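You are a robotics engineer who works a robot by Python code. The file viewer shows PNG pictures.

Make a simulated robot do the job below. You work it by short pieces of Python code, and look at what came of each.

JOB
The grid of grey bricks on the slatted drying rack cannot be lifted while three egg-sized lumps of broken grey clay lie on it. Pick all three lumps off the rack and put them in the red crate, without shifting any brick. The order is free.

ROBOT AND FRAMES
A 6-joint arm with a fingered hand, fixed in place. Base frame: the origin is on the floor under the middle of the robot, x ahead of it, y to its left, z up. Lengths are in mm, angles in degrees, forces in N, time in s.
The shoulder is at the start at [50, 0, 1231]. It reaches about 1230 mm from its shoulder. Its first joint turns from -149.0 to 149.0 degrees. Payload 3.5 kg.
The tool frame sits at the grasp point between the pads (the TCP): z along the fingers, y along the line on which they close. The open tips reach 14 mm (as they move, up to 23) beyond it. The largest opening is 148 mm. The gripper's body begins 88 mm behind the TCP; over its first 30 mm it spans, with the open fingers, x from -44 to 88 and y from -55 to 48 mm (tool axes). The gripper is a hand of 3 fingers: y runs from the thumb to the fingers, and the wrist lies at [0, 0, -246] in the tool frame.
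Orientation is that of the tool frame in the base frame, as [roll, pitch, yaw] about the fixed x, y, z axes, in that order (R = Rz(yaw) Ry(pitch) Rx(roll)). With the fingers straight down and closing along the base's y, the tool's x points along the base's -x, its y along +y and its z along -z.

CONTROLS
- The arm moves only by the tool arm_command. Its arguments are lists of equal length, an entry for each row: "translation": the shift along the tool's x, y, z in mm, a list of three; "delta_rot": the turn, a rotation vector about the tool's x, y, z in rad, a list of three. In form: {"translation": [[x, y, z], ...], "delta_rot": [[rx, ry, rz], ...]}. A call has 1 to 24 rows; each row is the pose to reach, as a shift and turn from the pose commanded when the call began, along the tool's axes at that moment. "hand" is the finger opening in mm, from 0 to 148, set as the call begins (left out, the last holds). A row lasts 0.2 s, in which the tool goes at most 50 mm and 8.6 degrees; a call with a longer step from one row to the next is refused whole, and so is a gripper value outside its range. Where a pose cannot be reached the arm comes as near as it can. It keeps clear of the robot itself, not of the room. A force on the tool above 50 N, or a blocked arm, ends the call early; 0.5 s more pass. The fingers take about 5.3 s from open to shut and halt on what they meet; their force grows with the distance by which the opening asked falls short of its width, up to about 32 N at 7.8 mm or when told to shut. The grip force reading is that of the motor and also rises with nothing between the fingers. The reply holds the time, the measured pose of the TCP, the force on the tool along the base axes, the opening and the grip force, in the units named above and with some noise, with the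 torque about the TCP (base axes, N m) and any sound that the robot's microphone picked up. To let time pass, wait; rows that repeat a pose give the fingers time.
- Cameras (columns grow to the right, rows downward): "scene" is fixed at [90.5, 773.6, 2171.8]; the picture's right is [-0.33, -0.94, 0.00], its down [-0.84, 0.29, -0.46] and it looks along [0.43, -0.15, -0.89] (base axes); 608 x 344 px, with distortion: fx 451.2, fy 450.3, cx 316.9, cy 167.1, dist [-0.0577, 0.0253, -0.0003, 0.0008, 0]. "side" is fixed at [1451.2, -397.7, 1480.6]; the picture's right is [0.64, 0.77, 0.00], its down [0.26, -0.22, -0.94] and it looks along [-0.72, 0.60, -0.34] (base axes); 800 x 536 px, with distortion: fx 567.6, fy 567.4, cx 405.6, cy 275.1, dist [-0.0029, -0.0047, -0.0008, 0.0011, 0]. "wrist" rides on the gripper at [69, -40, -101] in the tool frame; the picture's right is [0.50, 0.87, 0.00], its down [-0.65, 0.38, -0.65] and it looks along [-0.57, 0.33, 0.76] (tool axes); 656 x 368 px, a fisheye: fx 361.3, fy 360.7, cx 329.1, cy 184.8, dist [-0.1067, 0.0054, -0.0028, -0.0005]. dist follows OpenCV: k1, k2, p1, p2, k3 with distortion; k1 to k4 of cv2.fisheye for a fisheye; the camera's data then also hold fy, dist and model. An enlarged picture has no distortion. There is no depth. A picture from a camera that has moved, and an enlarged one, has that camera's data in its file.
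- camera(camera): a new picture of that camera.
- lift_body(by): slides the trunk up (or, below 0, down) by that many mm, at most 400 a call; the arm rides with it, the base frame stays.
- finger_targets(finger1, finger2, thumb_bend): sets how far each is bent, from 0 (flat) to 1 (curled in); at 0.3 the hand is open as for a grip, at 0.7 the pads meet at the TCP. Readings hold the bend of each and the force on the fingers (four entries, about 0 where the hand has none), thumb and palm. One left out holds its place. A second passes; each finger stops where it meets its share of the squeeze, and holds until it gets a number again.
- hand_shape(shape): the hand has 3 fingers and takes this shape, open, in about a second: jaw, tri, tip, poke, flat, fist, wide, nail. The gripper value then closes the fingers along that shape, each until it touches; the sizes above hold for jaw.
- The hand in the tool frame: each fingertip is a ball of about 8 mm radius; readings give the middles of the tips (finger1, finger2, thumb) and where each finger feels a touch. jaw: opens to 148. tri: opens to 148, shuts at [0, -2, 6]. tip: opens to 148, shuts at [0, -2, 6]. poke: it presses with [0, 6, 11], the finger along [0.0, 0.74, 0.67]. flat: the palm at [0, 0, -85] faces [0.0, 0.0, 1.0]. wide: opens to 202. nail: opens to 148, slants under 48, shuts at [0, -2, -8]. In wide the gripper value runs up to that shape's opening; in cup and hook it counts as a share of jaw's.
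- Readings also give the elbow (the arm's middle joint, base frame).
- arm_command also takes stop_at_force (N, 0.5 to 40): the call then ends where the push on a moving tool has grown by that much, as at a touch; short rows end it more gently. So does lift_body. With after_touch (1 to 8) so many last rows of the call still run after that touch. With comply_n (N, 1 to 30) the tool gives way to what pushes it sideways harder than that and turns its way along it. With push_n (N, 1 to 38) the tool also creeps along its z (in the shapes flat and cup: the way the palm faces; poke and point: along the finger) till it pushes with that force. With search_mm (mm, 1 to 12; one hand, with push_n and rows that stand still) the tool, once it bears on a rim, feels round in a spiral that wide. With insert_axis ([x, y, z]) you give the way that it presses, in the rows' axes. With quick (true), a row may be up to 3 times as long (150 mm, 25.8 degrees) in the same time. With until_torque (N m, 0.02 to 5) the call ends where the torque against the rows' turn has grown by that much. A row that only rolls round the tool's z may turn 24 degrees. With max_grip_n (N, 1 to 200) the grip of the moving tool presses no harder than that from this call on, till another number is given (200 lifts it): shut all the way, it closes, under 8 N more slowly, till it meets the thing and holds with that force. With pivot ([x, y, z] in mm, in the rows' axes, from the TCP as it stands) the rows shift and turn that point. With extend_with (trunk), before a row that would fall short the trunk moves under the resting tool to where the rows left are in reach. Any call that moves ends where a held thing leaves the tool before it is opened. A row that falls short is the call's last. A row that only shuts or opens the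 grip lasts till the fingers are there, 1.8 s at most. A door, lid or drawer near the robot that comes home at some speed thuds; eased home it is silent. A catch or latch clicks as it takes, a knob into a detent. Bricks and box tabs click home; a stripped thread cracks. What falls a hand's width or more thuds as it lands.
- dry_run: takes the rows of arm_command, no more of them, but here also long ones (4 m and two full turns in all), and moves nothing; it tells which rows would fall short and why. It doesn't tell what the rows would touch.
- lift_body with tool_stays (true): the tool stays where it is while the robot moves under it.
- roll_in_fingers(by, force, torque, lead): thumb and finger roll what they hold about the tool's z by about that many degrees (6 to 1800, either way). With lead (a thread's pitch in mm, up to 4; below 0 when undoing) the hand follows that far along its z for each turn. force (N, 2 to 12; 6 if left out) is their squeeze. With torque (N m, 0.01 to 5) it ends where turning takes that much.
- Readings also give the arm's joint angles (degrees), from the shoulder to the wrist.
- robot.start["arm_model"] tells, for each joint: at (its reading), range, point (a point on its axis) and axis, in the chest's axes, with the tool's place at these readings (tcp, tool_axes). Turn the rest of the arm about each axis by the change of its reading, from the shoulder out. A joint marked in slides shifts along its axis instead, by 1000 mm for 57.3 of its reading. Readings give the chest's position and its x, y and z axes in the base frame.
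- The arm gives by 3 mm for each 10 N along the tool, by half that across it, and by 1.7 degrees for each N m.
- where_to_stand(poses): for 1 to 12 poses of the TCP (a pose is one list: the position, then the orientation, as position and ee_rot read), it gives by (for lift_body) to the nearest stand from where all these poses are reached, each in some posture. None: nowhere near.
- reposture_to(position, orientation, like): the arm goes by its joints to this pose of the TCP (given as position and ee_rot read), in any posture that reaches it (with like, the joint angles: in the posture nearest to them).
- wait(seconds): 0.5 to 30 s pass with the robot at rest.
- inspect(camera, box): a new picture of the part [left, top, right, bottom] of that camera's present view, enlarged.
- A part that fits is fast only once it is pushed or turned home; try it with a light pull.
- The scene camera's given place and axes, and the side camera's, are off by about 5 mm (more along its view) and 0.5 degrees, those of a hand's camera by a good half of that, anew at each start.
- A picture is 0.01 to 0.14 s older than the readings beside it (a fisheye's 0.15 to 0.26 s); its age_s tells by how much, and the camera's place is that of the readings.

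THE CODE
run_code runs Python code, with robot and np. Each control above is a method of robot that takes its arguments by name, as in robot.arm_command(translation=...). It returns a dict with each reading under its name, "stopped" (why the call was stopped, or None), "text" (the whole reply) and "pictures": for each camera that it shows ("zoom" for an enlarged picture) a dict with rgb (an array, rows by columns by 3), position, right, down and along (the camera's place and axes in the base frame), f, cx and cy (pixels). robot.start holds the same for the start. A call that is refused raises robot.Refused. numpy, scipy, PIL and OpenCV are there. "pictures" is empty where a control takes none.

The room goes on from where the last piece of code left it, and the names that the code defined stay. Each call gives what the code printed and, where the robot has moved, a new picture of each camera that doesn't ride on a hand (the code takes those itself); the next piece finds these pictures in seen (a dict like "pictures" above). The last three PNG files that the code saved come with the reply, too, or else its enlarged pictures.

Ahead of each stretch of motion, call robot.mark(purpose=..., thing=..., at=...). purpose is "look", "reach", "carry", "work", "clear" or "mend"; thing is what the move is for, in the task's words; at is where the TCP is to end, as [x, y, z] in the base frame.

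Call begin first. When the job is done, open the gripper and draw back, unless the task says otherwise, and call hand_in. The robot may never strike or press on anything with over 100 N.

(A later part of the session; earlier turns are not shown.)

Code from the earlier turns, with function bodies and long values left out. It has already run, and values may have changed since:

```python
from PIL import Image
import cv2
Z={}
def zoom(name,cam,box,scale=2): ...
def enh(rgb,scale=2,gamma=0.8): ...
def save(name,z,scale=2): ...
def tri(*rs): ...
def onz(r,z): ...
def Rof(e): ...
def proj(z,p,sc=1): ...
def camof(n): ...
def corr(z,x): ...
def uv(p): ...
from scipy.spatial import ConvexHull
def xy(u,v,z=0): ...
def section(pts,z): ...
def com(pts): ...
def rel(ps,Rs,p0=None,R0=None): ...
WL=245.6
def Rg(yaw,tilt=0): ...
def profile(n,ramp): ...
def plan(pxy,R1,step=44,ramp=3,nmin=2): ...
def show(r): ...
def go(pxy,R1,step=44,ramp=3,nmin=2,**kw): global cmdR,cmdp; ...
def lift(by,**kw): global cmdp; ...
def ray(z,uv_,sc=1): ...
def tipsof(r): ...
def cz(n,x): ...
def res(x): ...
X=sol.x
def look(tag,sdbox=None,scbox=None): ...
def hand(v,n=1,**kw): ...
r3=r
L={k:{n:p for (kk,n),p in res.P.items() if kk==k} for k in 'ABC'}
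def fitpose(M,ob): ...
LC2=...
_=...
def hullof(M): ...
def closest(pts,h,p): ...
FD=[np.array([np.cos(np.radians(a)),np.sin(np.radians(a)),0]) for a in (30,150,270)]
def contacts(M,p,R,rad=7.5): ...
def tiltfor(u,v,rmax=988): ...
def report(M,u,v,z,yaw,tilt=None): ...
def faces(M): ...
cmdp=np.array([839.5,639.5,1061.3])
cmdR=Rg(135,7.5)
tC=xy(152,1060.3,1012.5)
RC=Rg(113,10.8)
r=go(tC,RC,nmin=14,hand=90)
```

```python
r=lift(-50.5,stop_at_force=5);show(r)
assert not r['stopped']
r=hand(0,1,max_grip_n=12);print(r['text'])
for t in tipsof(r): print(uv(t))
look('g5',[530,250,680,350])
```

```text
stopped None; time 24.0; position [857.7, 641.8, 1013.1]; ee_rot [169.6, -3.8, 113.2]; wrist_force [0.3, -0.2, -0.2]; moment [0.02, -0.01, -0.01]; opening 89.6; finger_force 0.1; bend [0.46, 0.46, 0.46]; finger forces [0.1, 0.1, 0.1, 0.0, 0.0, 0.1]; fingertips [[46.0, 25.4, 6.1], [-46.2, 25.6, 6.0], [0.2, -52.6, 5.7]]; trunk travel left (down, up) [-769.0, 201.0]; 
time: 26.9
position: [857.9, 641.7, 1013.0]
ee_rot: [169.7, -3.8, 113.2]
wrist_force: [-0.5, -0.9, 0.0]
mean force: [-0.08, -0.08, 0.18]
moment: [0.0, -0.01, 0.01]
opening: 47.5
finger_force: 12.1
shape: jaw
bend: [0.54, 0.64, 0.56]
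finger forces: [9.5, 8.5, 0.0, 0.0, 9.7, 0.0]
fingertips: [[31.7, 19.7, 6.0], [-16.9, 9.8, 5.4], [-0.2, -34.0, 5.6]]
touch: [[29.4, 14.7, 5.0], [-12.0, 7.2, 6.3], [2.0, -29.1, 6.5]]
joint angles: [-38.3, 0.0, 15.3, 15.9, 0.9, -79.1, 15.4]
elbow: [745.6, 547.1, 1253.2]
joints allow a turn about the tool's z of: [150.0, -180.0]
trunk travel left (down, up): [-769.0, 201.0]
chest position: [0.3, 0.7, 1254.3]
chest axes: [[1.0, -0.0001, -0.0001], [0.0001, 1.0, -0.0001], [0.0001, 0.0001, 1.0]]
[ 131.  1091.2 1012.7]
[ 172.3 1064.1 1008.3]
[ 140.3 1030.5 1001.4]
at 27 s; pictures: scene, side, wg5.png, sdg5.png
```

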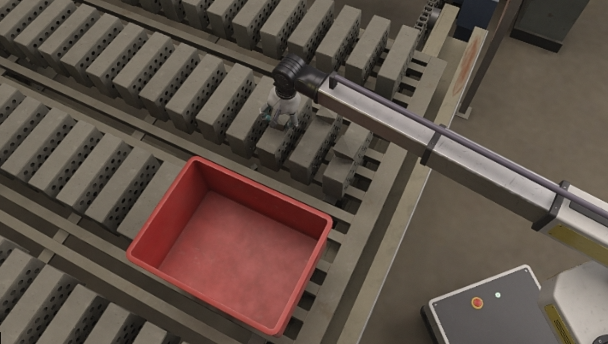

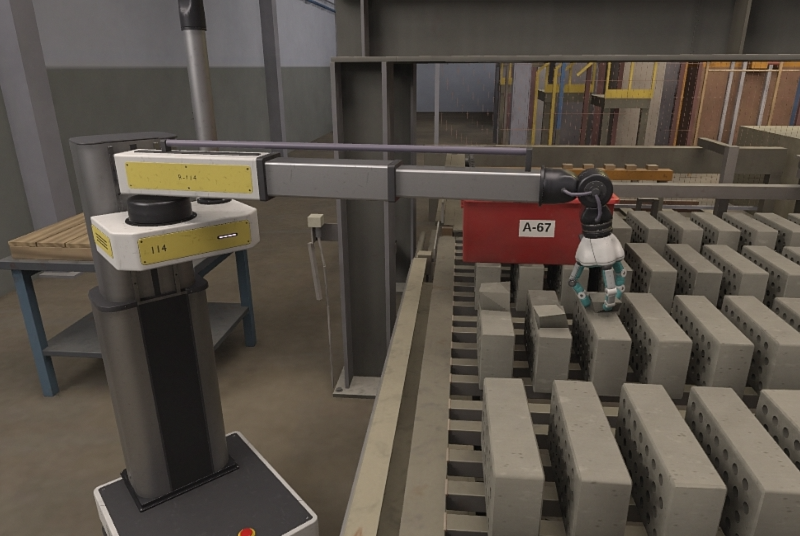

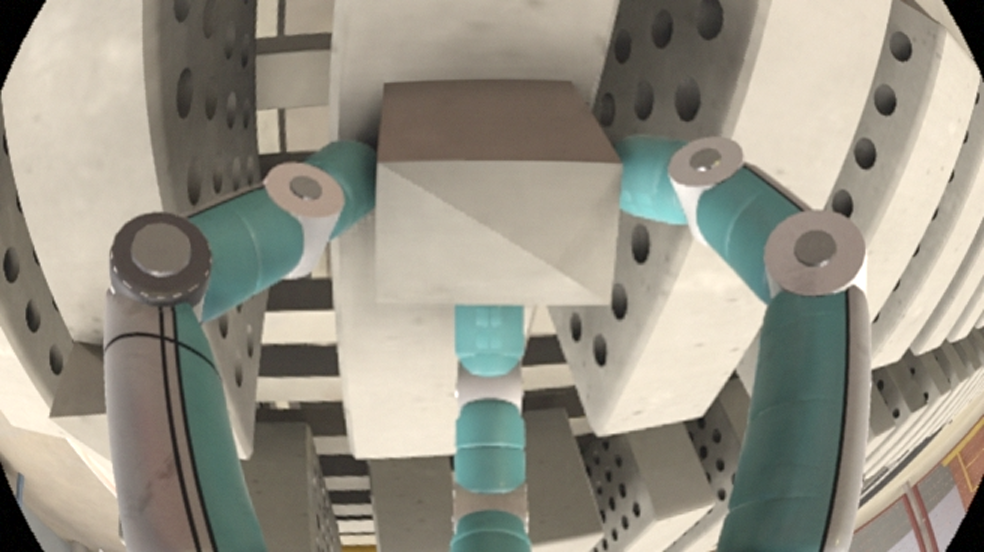

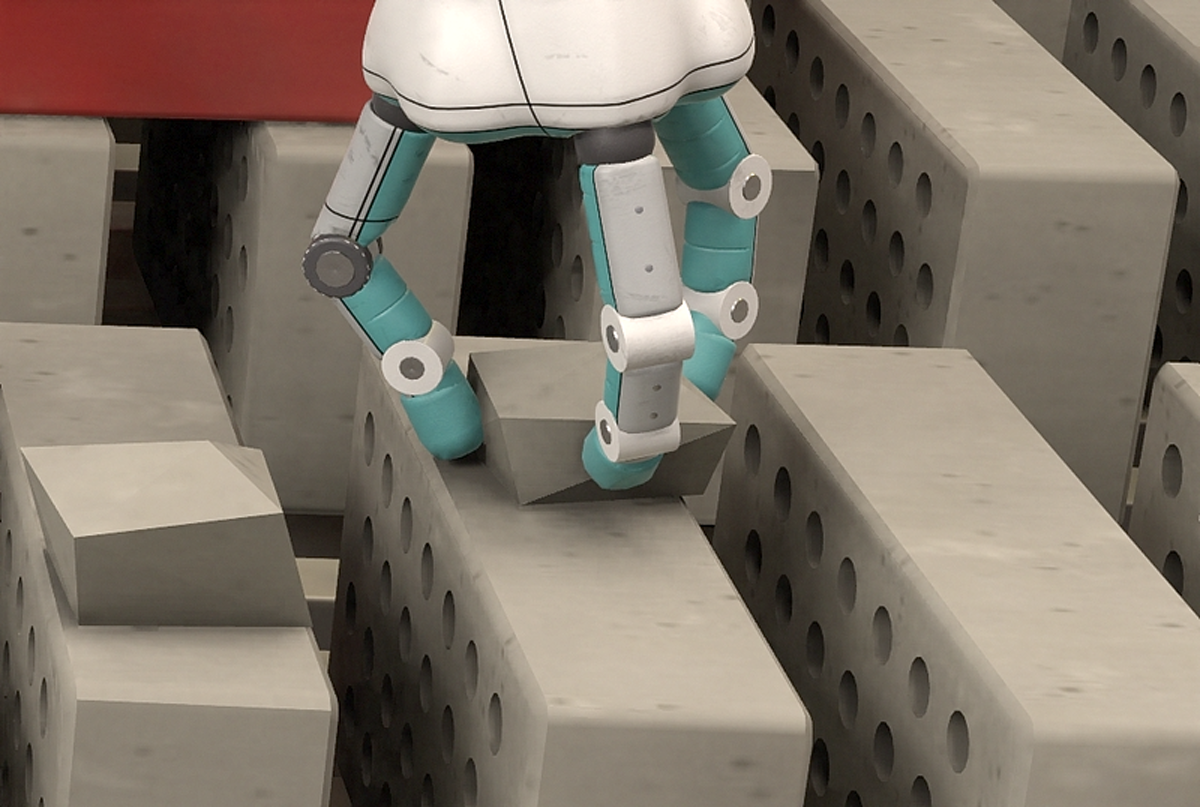

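```python
r=lift(5,stop_at_force=10);print(r['text'])
look('g6',[530,250,680,350])
```

```text
time: 27.9
position: [857.3, 641.8, 1016.7]
ee_rot: [169.6, -3.8, 113.2]
wrist_force: [0.9, 0.1, -0.6]
moment: [0.01, -0.03, 0.0]
opening: 47.3
finger_force: 12.0
shape: jaw
bend: [0.54, 0.64, 0.56]
finger forces: [10.0, 9.2, 0.0, 0.1, 10.0, 0.0]
fingertips: [[31.7, 19.7, 6.0], [-16.9, 9.8, 5.4], [-0.2, -34.0, 5.6]]
touch: [[29.4, 14.7, 4.9], [-11.9, 8.2, 5.3], [1.8, -30.7, 6.8]]
joint angles: [-38.3, 0.0, 15.3, 15.9, 0.9, -79.0, 15.4]
elbow: [745.3, 547.8, 1259.3]
trunk travel left (down, up): [-774.0, 196.0]
chest position: [0.1, 0.4, 1258.9]
chest axes: [[1.0, 0.0001, -0.0001], [-0.0001, 1.0, -0.0002], [0.0001, 0.0002, 1.0]]
at 28 s; pictures: scene, side, wg6.png, sdg6.png
```

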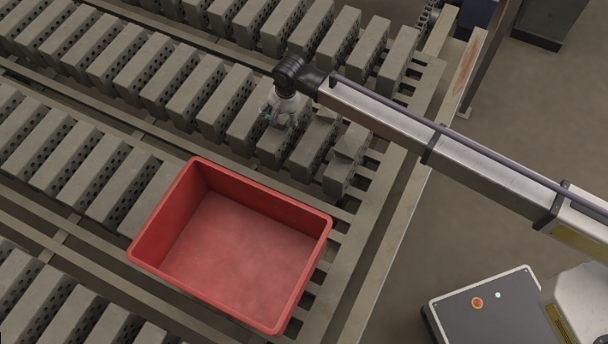

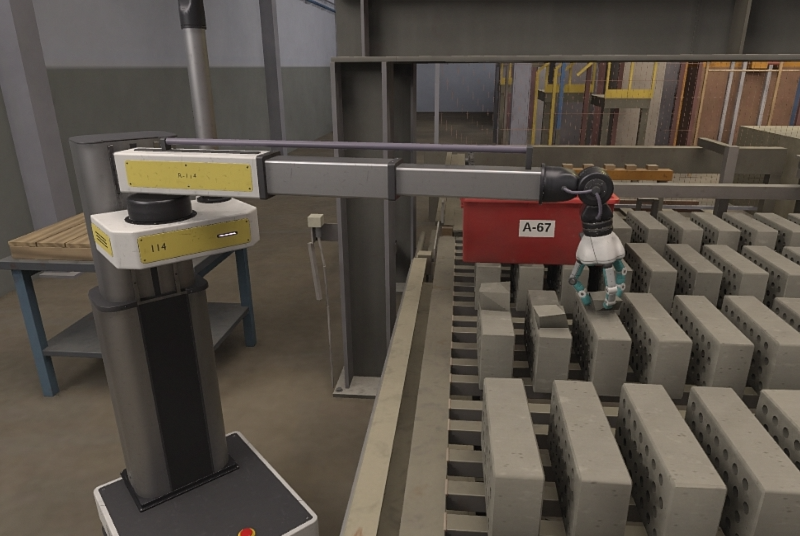

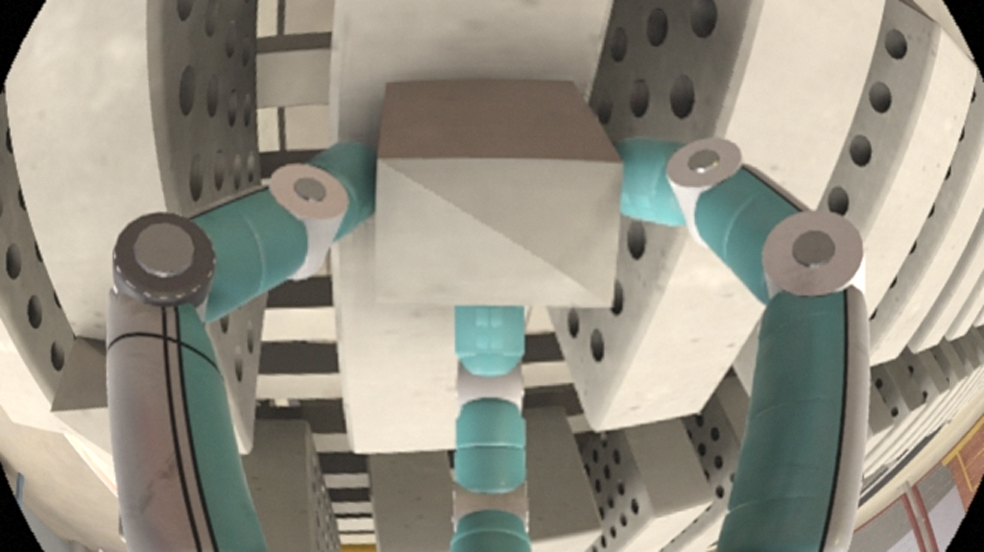

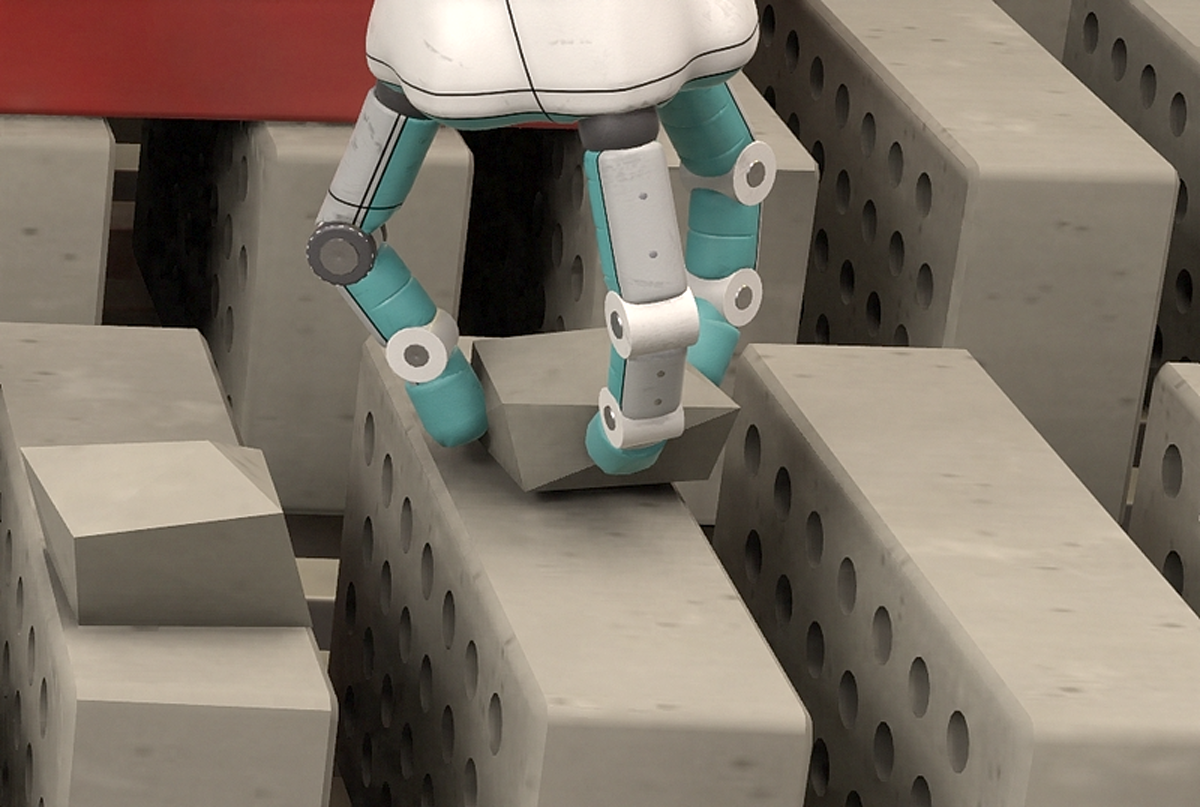

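```python
dC=xy(-255,1020,1018)
robot.mark(purpose='carry',thing='far lump of broken grey clay',at=dC.tolist())
r=lift(25,stop_at_force=10);print(r['text'])
look('g7',[530,250,680,350])
def crop(n): return cv2.resize(Z[n]['rgb'][30:260,170:500],None,fx=2,fy=2,interpolation=cv2.INTER_CUBIC)
def cmp(a,b,name='cmp.png'):
    A,B=crop(a),crop(b)
    g=lambda x:cv2.cvtColor(x,cv2.COLOR_RGB2GRAY)
    Image.fromarray(np.hstack([enh(B,1),enh(np.dstack([g(A),g(B),g(B)]),1)])).save(name)
cmp('wg6','wg7')
```

```text
time: 29.9
position: [858.0, 642.1, 1043.6]
ee_rot: [169.6, -3.8, 113.2]
wrist_force: [1.3, 1.3, 0.1]
moment: [0.03, -0.02, -0.02]
opening: 47.7
finger_force: 12.2
shape: jaw
bend: [0.54, 0.64, 0.56]
finger forces: [11.1, 8.4, 0.0, 0.0, 10.7, 0.0]
fingertips: [[31.5, 18.4, 5.2], [-15.8, 10.4, 4.8], [-0.2, -34.0, 5.6]]
touch: [[28.5, 13.5, 5.7], [-10.8, 7.5, 5.9], [1.8, -29.8, 6.8]]
joint angles: [-38.3, 0.0, 15.3, 15.9, 0.9, -79.0, 15.4]
elbow: [746.6, 545.4, 1283.7]
trunk travel left (down, up): [-799.0, 171.0]
chest position: [-0.2, 0.6, 1283.2]
chest axes: [[1.0, 0.0, -0.0001], [0.0, 1.0, -0.0002], [0.0001, 0.0002, 1.0]]
at 30 s; pictures: scene, side, wg7.png, sdg7.png, cmp.png
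```

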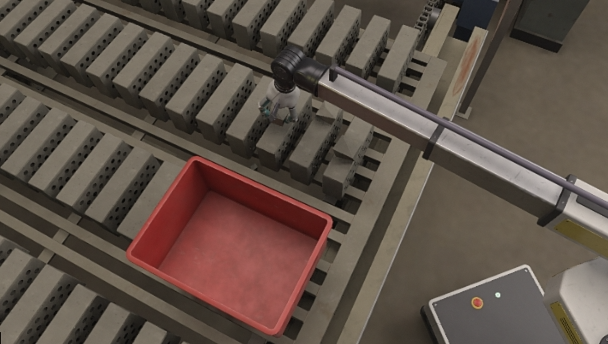

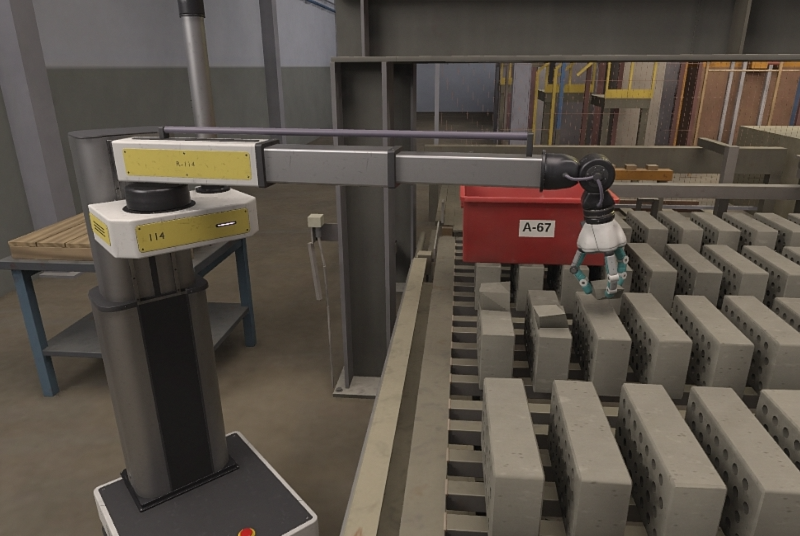

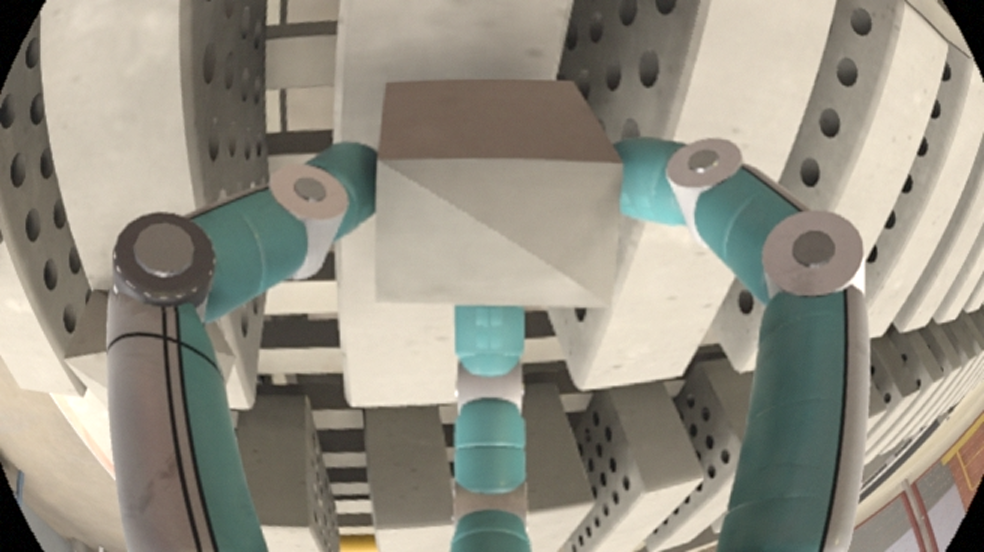

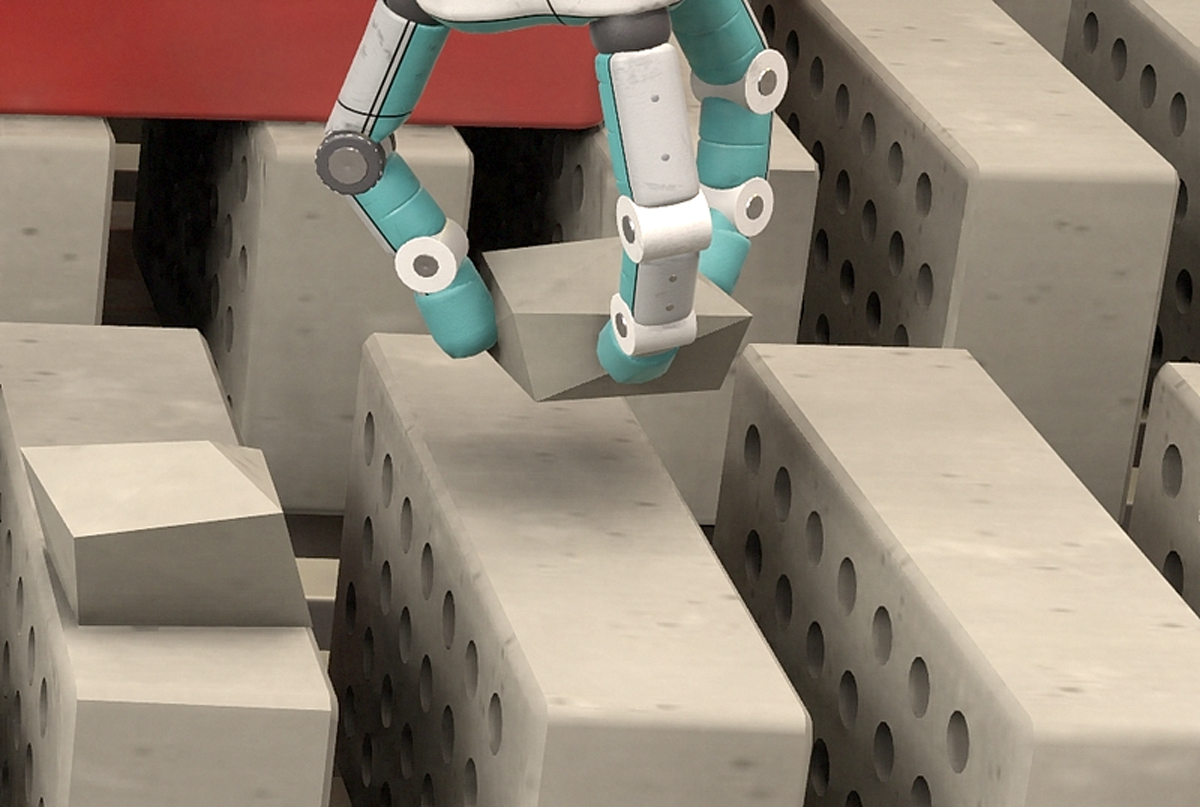

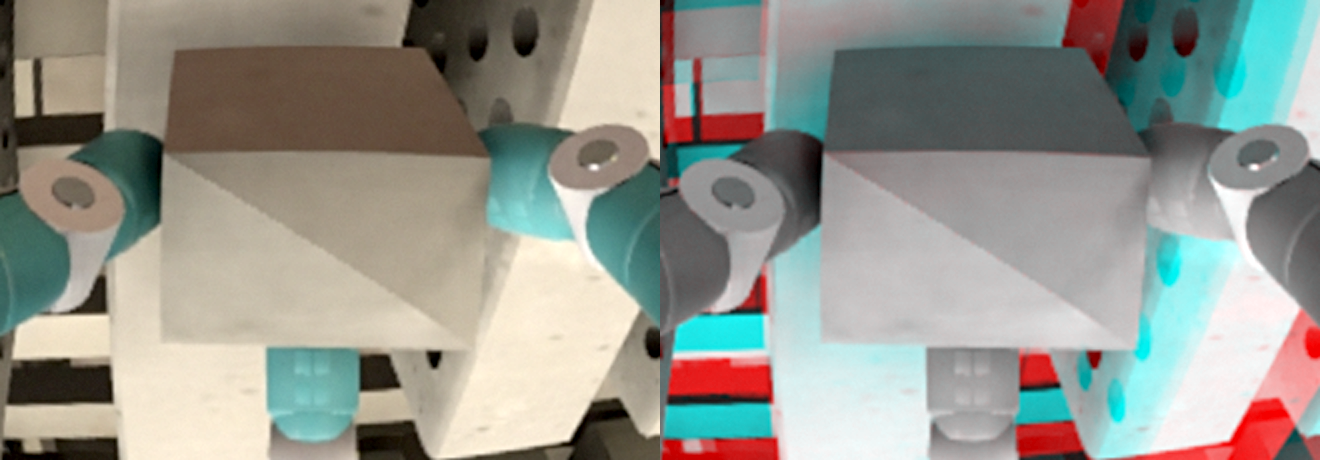

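```python
r=lift(169,stop_at_force=10);show(r)
look('g8',[520,150,700,270])
cmp('wg7','wg8')
```

```text
stopped None; time 41.1; position [857.3, 642.8, 1211.1]; ee_rot [169.6, -3.8, 113.2]; wrist_force [0.3, 0.0, -0.7]; moment [0.01, 0.02, 0.0]; opening 48.4; finger_force 12.8; bend [0.55, 0.64, 0.55]; finger forces [11.8, 7.5, 0.0, 0.0, 11.7, 0.0]; fingertips [[31.7, 18.6, 4.5], [-17.1, 9.4, 6.0], [-0.1, -34.5, 4.3]]; trunk travel left (down, up) [-968.0, 2.0];
at 41 s; pictures: scene, side, wg8.png, sdg8.png, cmp.png
```

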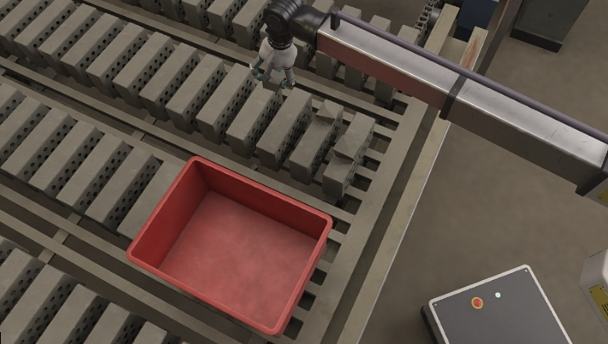

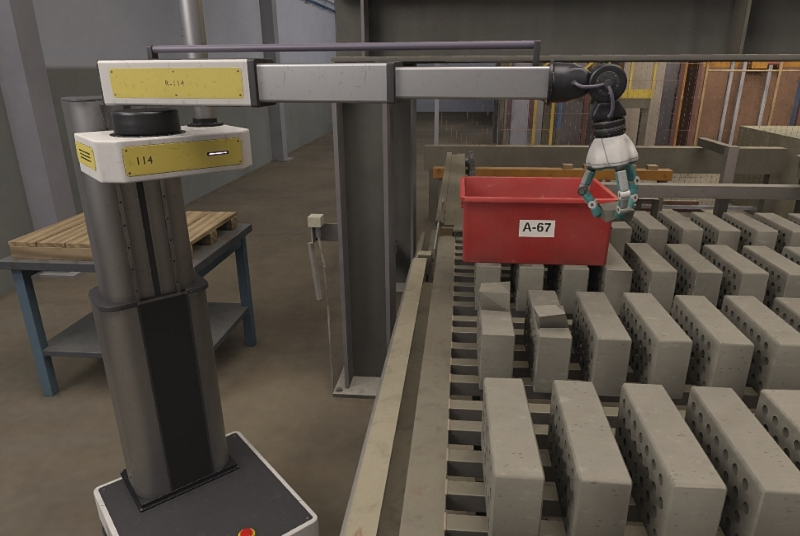

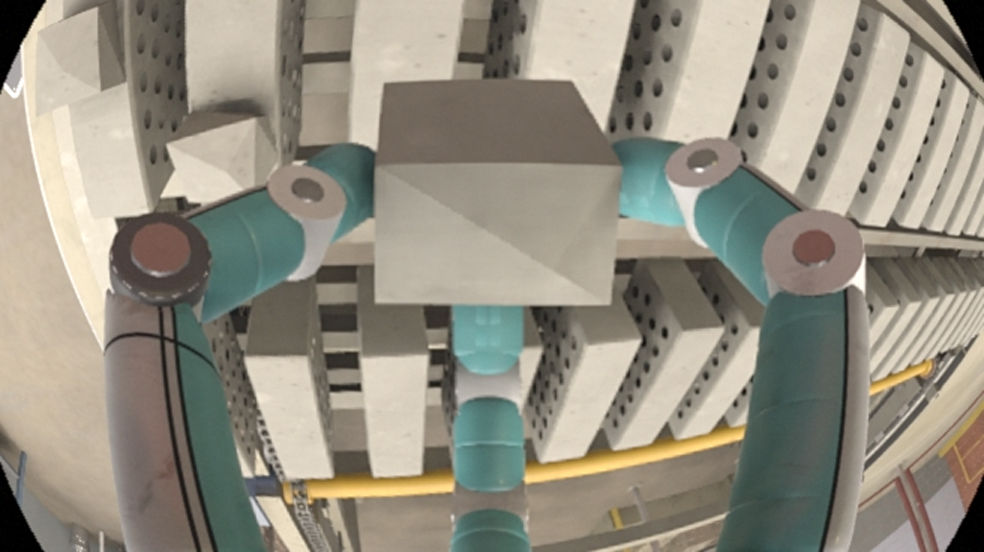

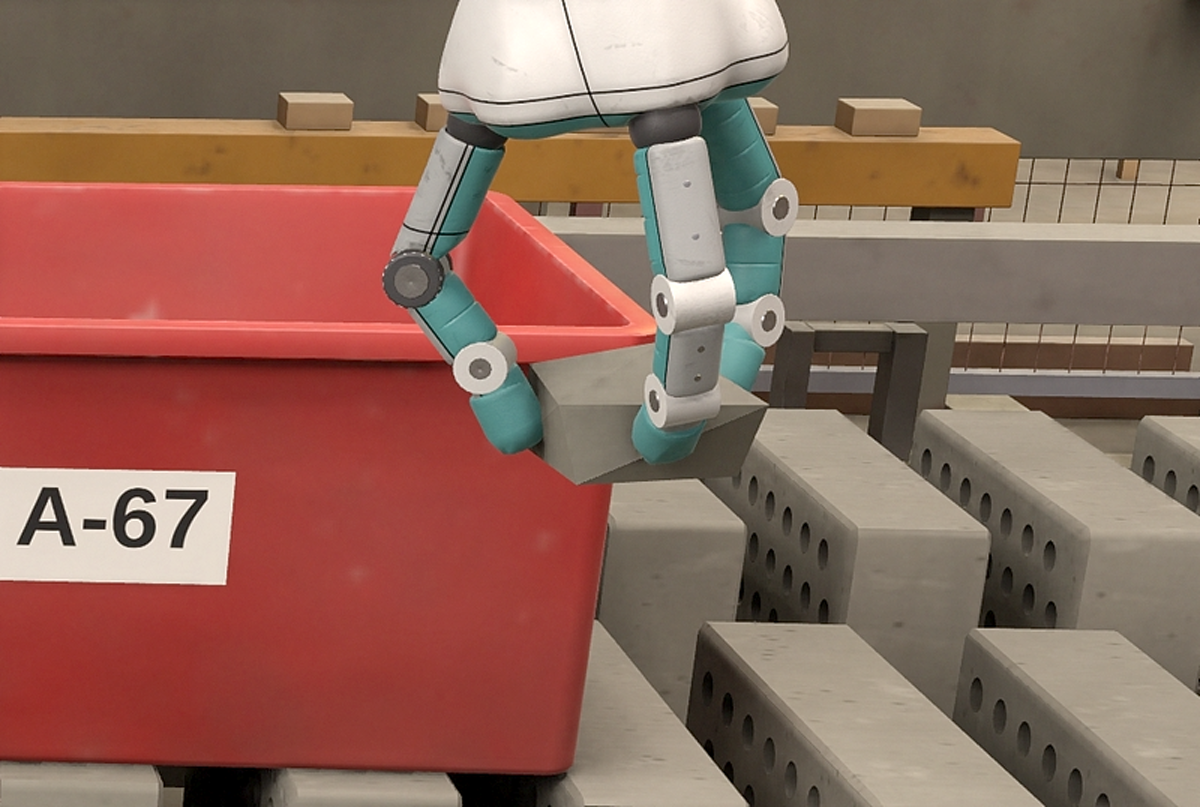

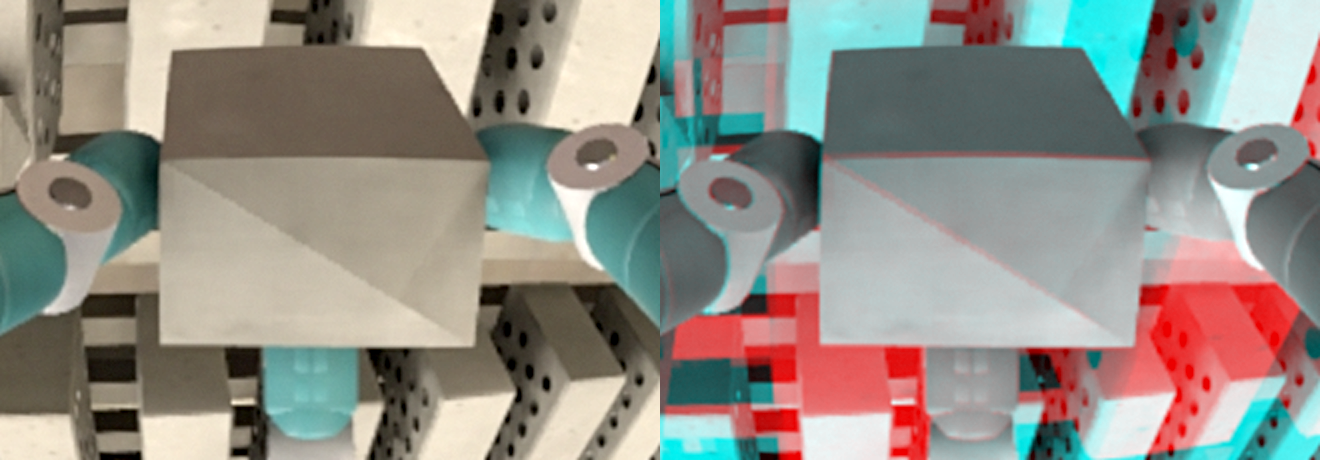

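```python
print(_ is not None, {n:np.round(uv(p),1).tolist() for n,p in fitpose(LC2,[('nr','sdg8',1.5,(768,405)),('nl','sdg8',1.5,(556,405)),('fl','sdg8',1.5,(529,364)),('bnl','sdg8',1.5,(576,485)),('bnr','sdg8',1.5,(736,477)),
 ('fl','wg8',1.5,(378,163)),('fr','wg8',1.5,(621,165)),('nr','wg8',1.5,(610,304)),('bfl','wg8',1.5,(384,83)),('nl','wg8',1.5,(375,303)),('bfr','wg8',1.5,(572,81))]).items() if n[0]=='b'})
r=go(dC,RC,step=34,ramp=5);show(r);print(uv(cmdp))
look('g9',[440,70,660,217],[80,145,420,340])
```

```text
shift [ -0.7   0.7 199.1] turn [1.  1.  0.6] rms 0.5752390988279251
True {'bfl': [120.8, 1036.6, 1190.0], 'bnl': [164.6, 1043.0, 1188.4], 'bnr': [154.2, 1092.4, 1189.3], 'bfr': [116.9, 1080.4, 1190.2]}
stopped None; time 45.0; position [542.2, 903.1, 1212.8]; ee_rot [169.7, -3.6, 113.1]; wrist_force [0.0, 0.4, -2.6]; moment [0.01, 0.03, -0.01]; opening 48.1; finger_force 12.2; bend [0.55, 0.64, 0.55]; finger forces [11.1, 7.8, 0.0, 0.1, 11.2, 0.1]; fingertips [[31.7, 18.6, 4.5], [-16.6, 9.1, 4.8], [-0.5, -35.5, 6.1]]; trunk travel left (down, up) [-968.0, 2.0]; 
[-255. 1020. 1212.]
at 45 s; pictures: scene, side, wg9.png, sdg9.png, scg9.png
```

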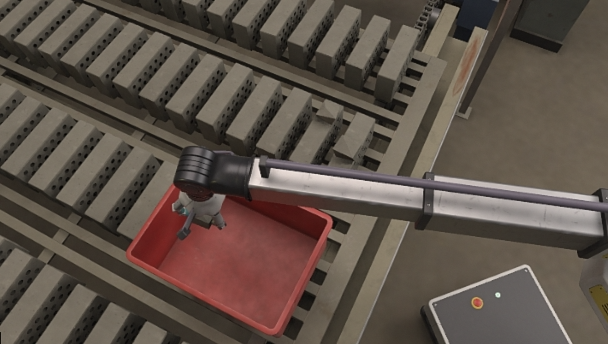

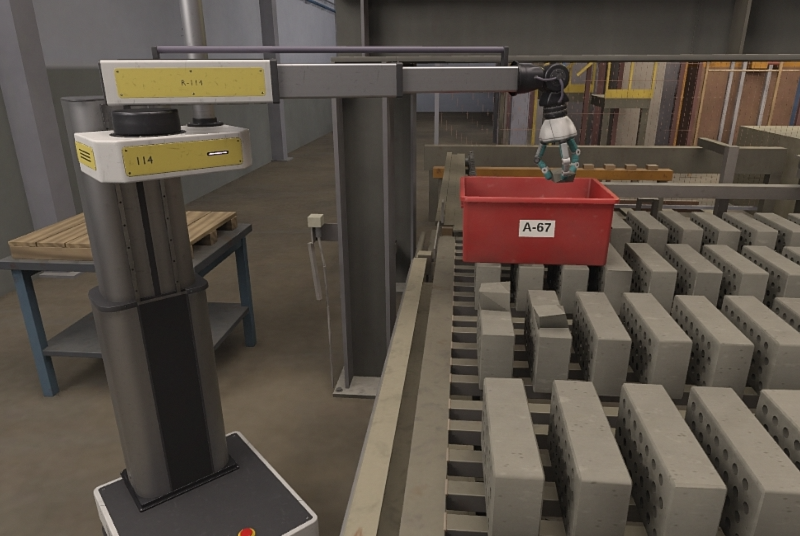

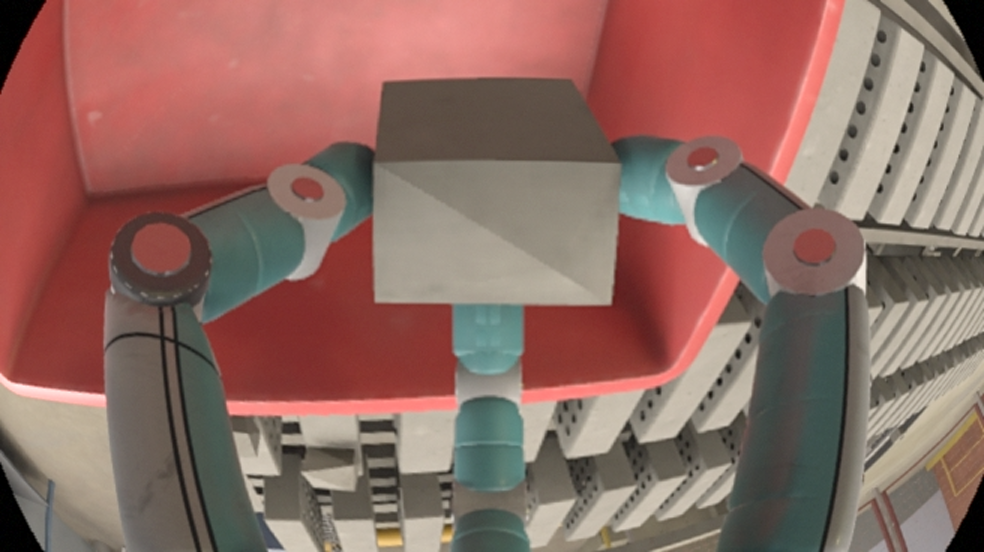

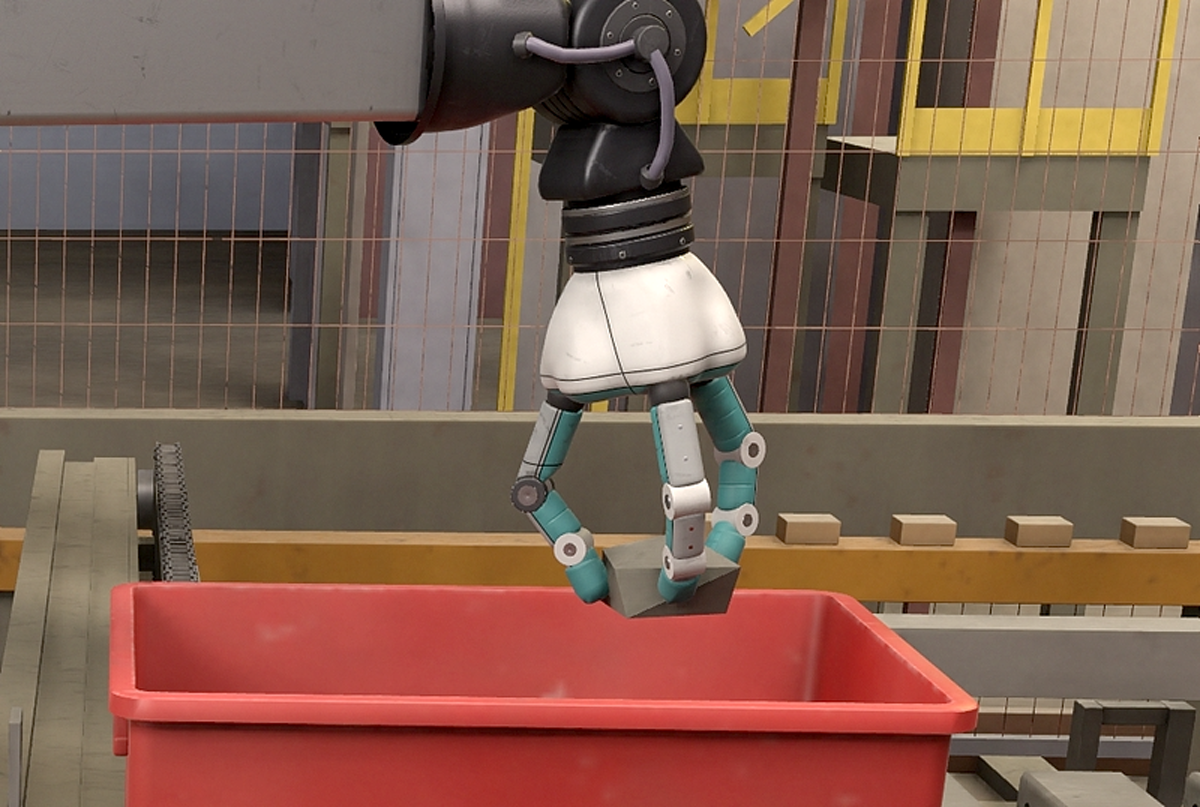

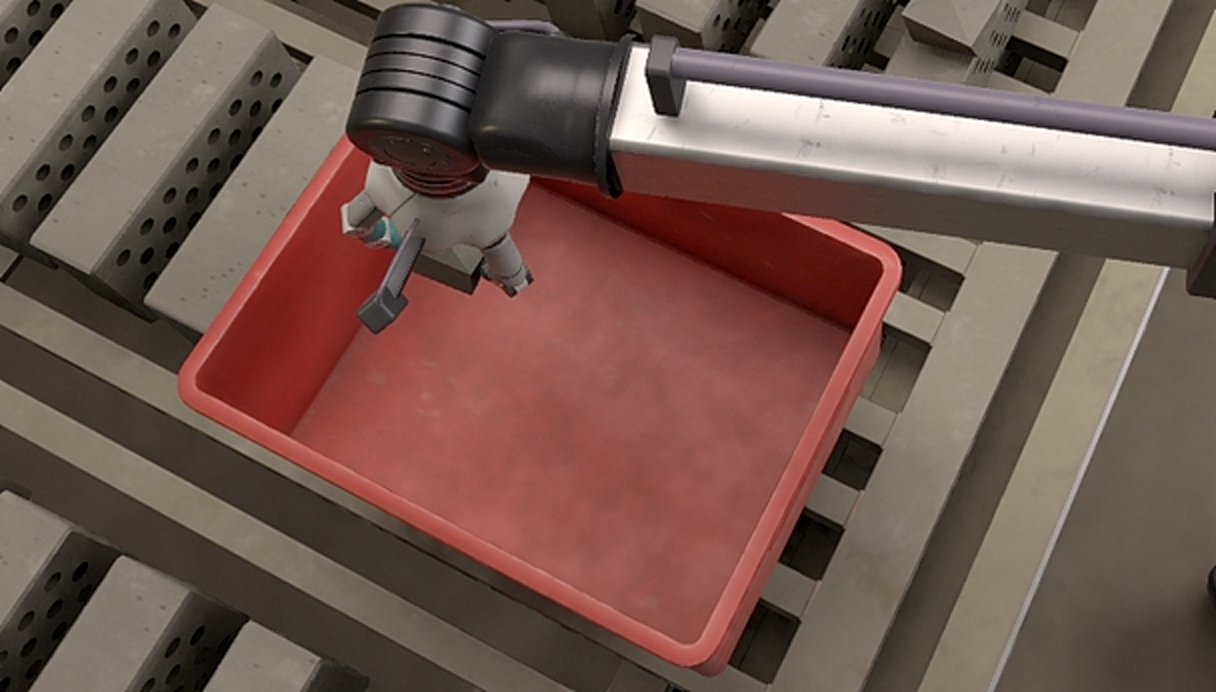

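```python
o,d1=ray(cz('sc3',X),(476,158),2);_,d2=ray(cz('sc3',X),(850,330),2)
n=np.cross(d1,d2)
for a in ((88,196),(180,187),(250,180)):
    o2,d=ray(cz('wg9',X),a,1.5);print(uv(o2+d*((o-o2)@n)/(d@n)))
for zf in (992,996,1000): print(uv(onz((o,d1),zf)),uv(onz((o,d2),zf)))
z=zoom('wz9','wrist',[20,70,200,190]); save('wz9',z,1.5)
z=zoom('scz9','scene',[270,205,340,250]); save('scz9',z,2)
```

```text
[-144.4  759.5  997.2]
[-146.5  853.6 1002.4]
[-145.8  908.3  998.8]
[-145.3 1134.2  992. ] [-143.1  790.9  992. ]
[-146.5 1132.4  996. ] [-144.2  790.3  996. ]
[-147.6 1130.6 1000. ] [-145.4  789.7 1000. ]
at 45 s; pictures: wz9.png, scz9.png
```

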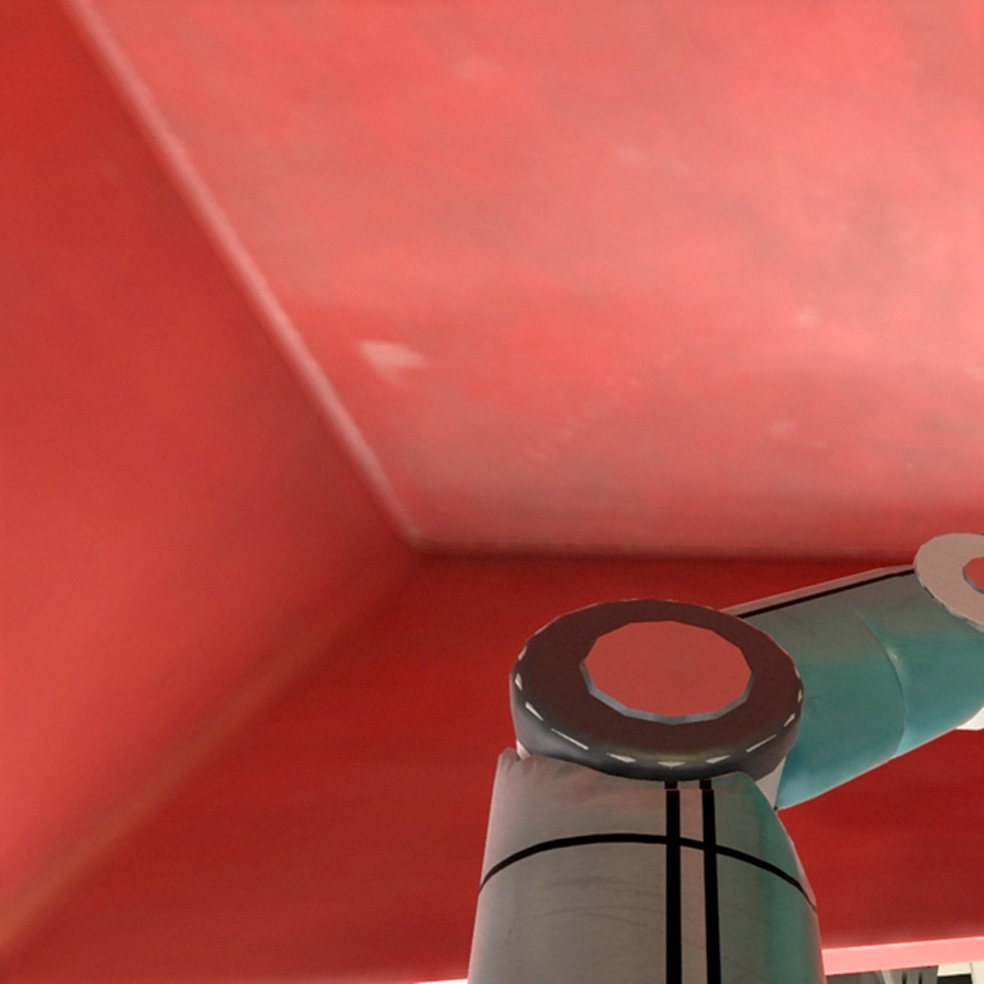

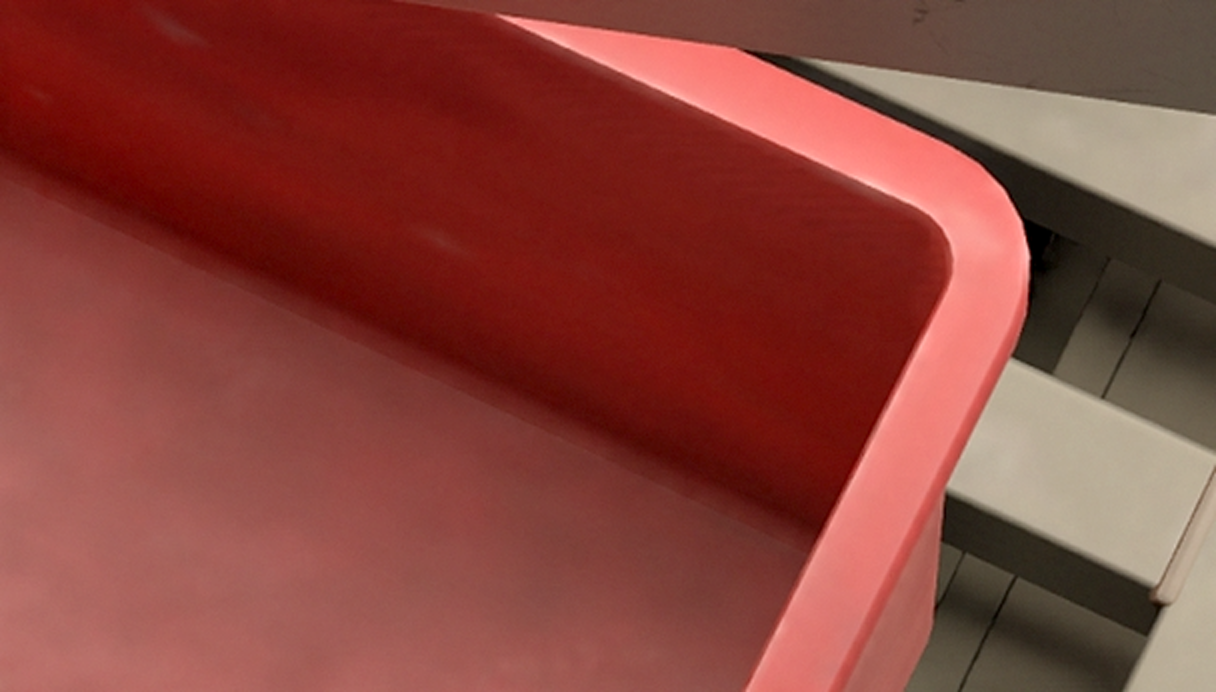

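```python
r=lift(-196,stop_at_force=4);print(r['text'])
look('g10',None,[120,140,340,280])
```

```text
time: 58.2
position: [540.4, 901.3, 1016.9]
ee_rot: [169.7, -3.7, 113.2]
wrist_force: [0.0, 0.7, 0.2]
moment: [0.01, 0.02, -0.06]
opening: 48.6
finger_force: 11.9
shape: jaw
bend: [0.55, 0.64, 0.55]
finger forces: [10.8, 7.3, 0.0, 0.0, 11.1, 0.1]
fingertips: [[32.4, 17.7, 6.0], [-16.6, 9.1, 4.8], [0.5, -35.4, 5.1]]
touch: [[29.5, 13.9, 5.1], [-11.5, 6.6, 6.2], [2.4, -29.6, 5.3]]
joint angles: [-62.3, 0.0, 15.3, 15.8, -3.6, -79.7, 39.8]
elbow: [460.3, 782.6, 1258.0]
trunk travel left (down, up): [-773.0, 197.0]
chest position: [0.5, 0.1, 1257.5]
chest axes: [[1.0, 0.0, 0.0], [0.0, 1.0, -0.0002], [0.0, 0.0002, 1.0]]
stopped: the force on the tool changed by as much as was asked; the commanded pose is now the measured one
at 58 s; pictures: scene, side, wg10.png, scg10.png
```

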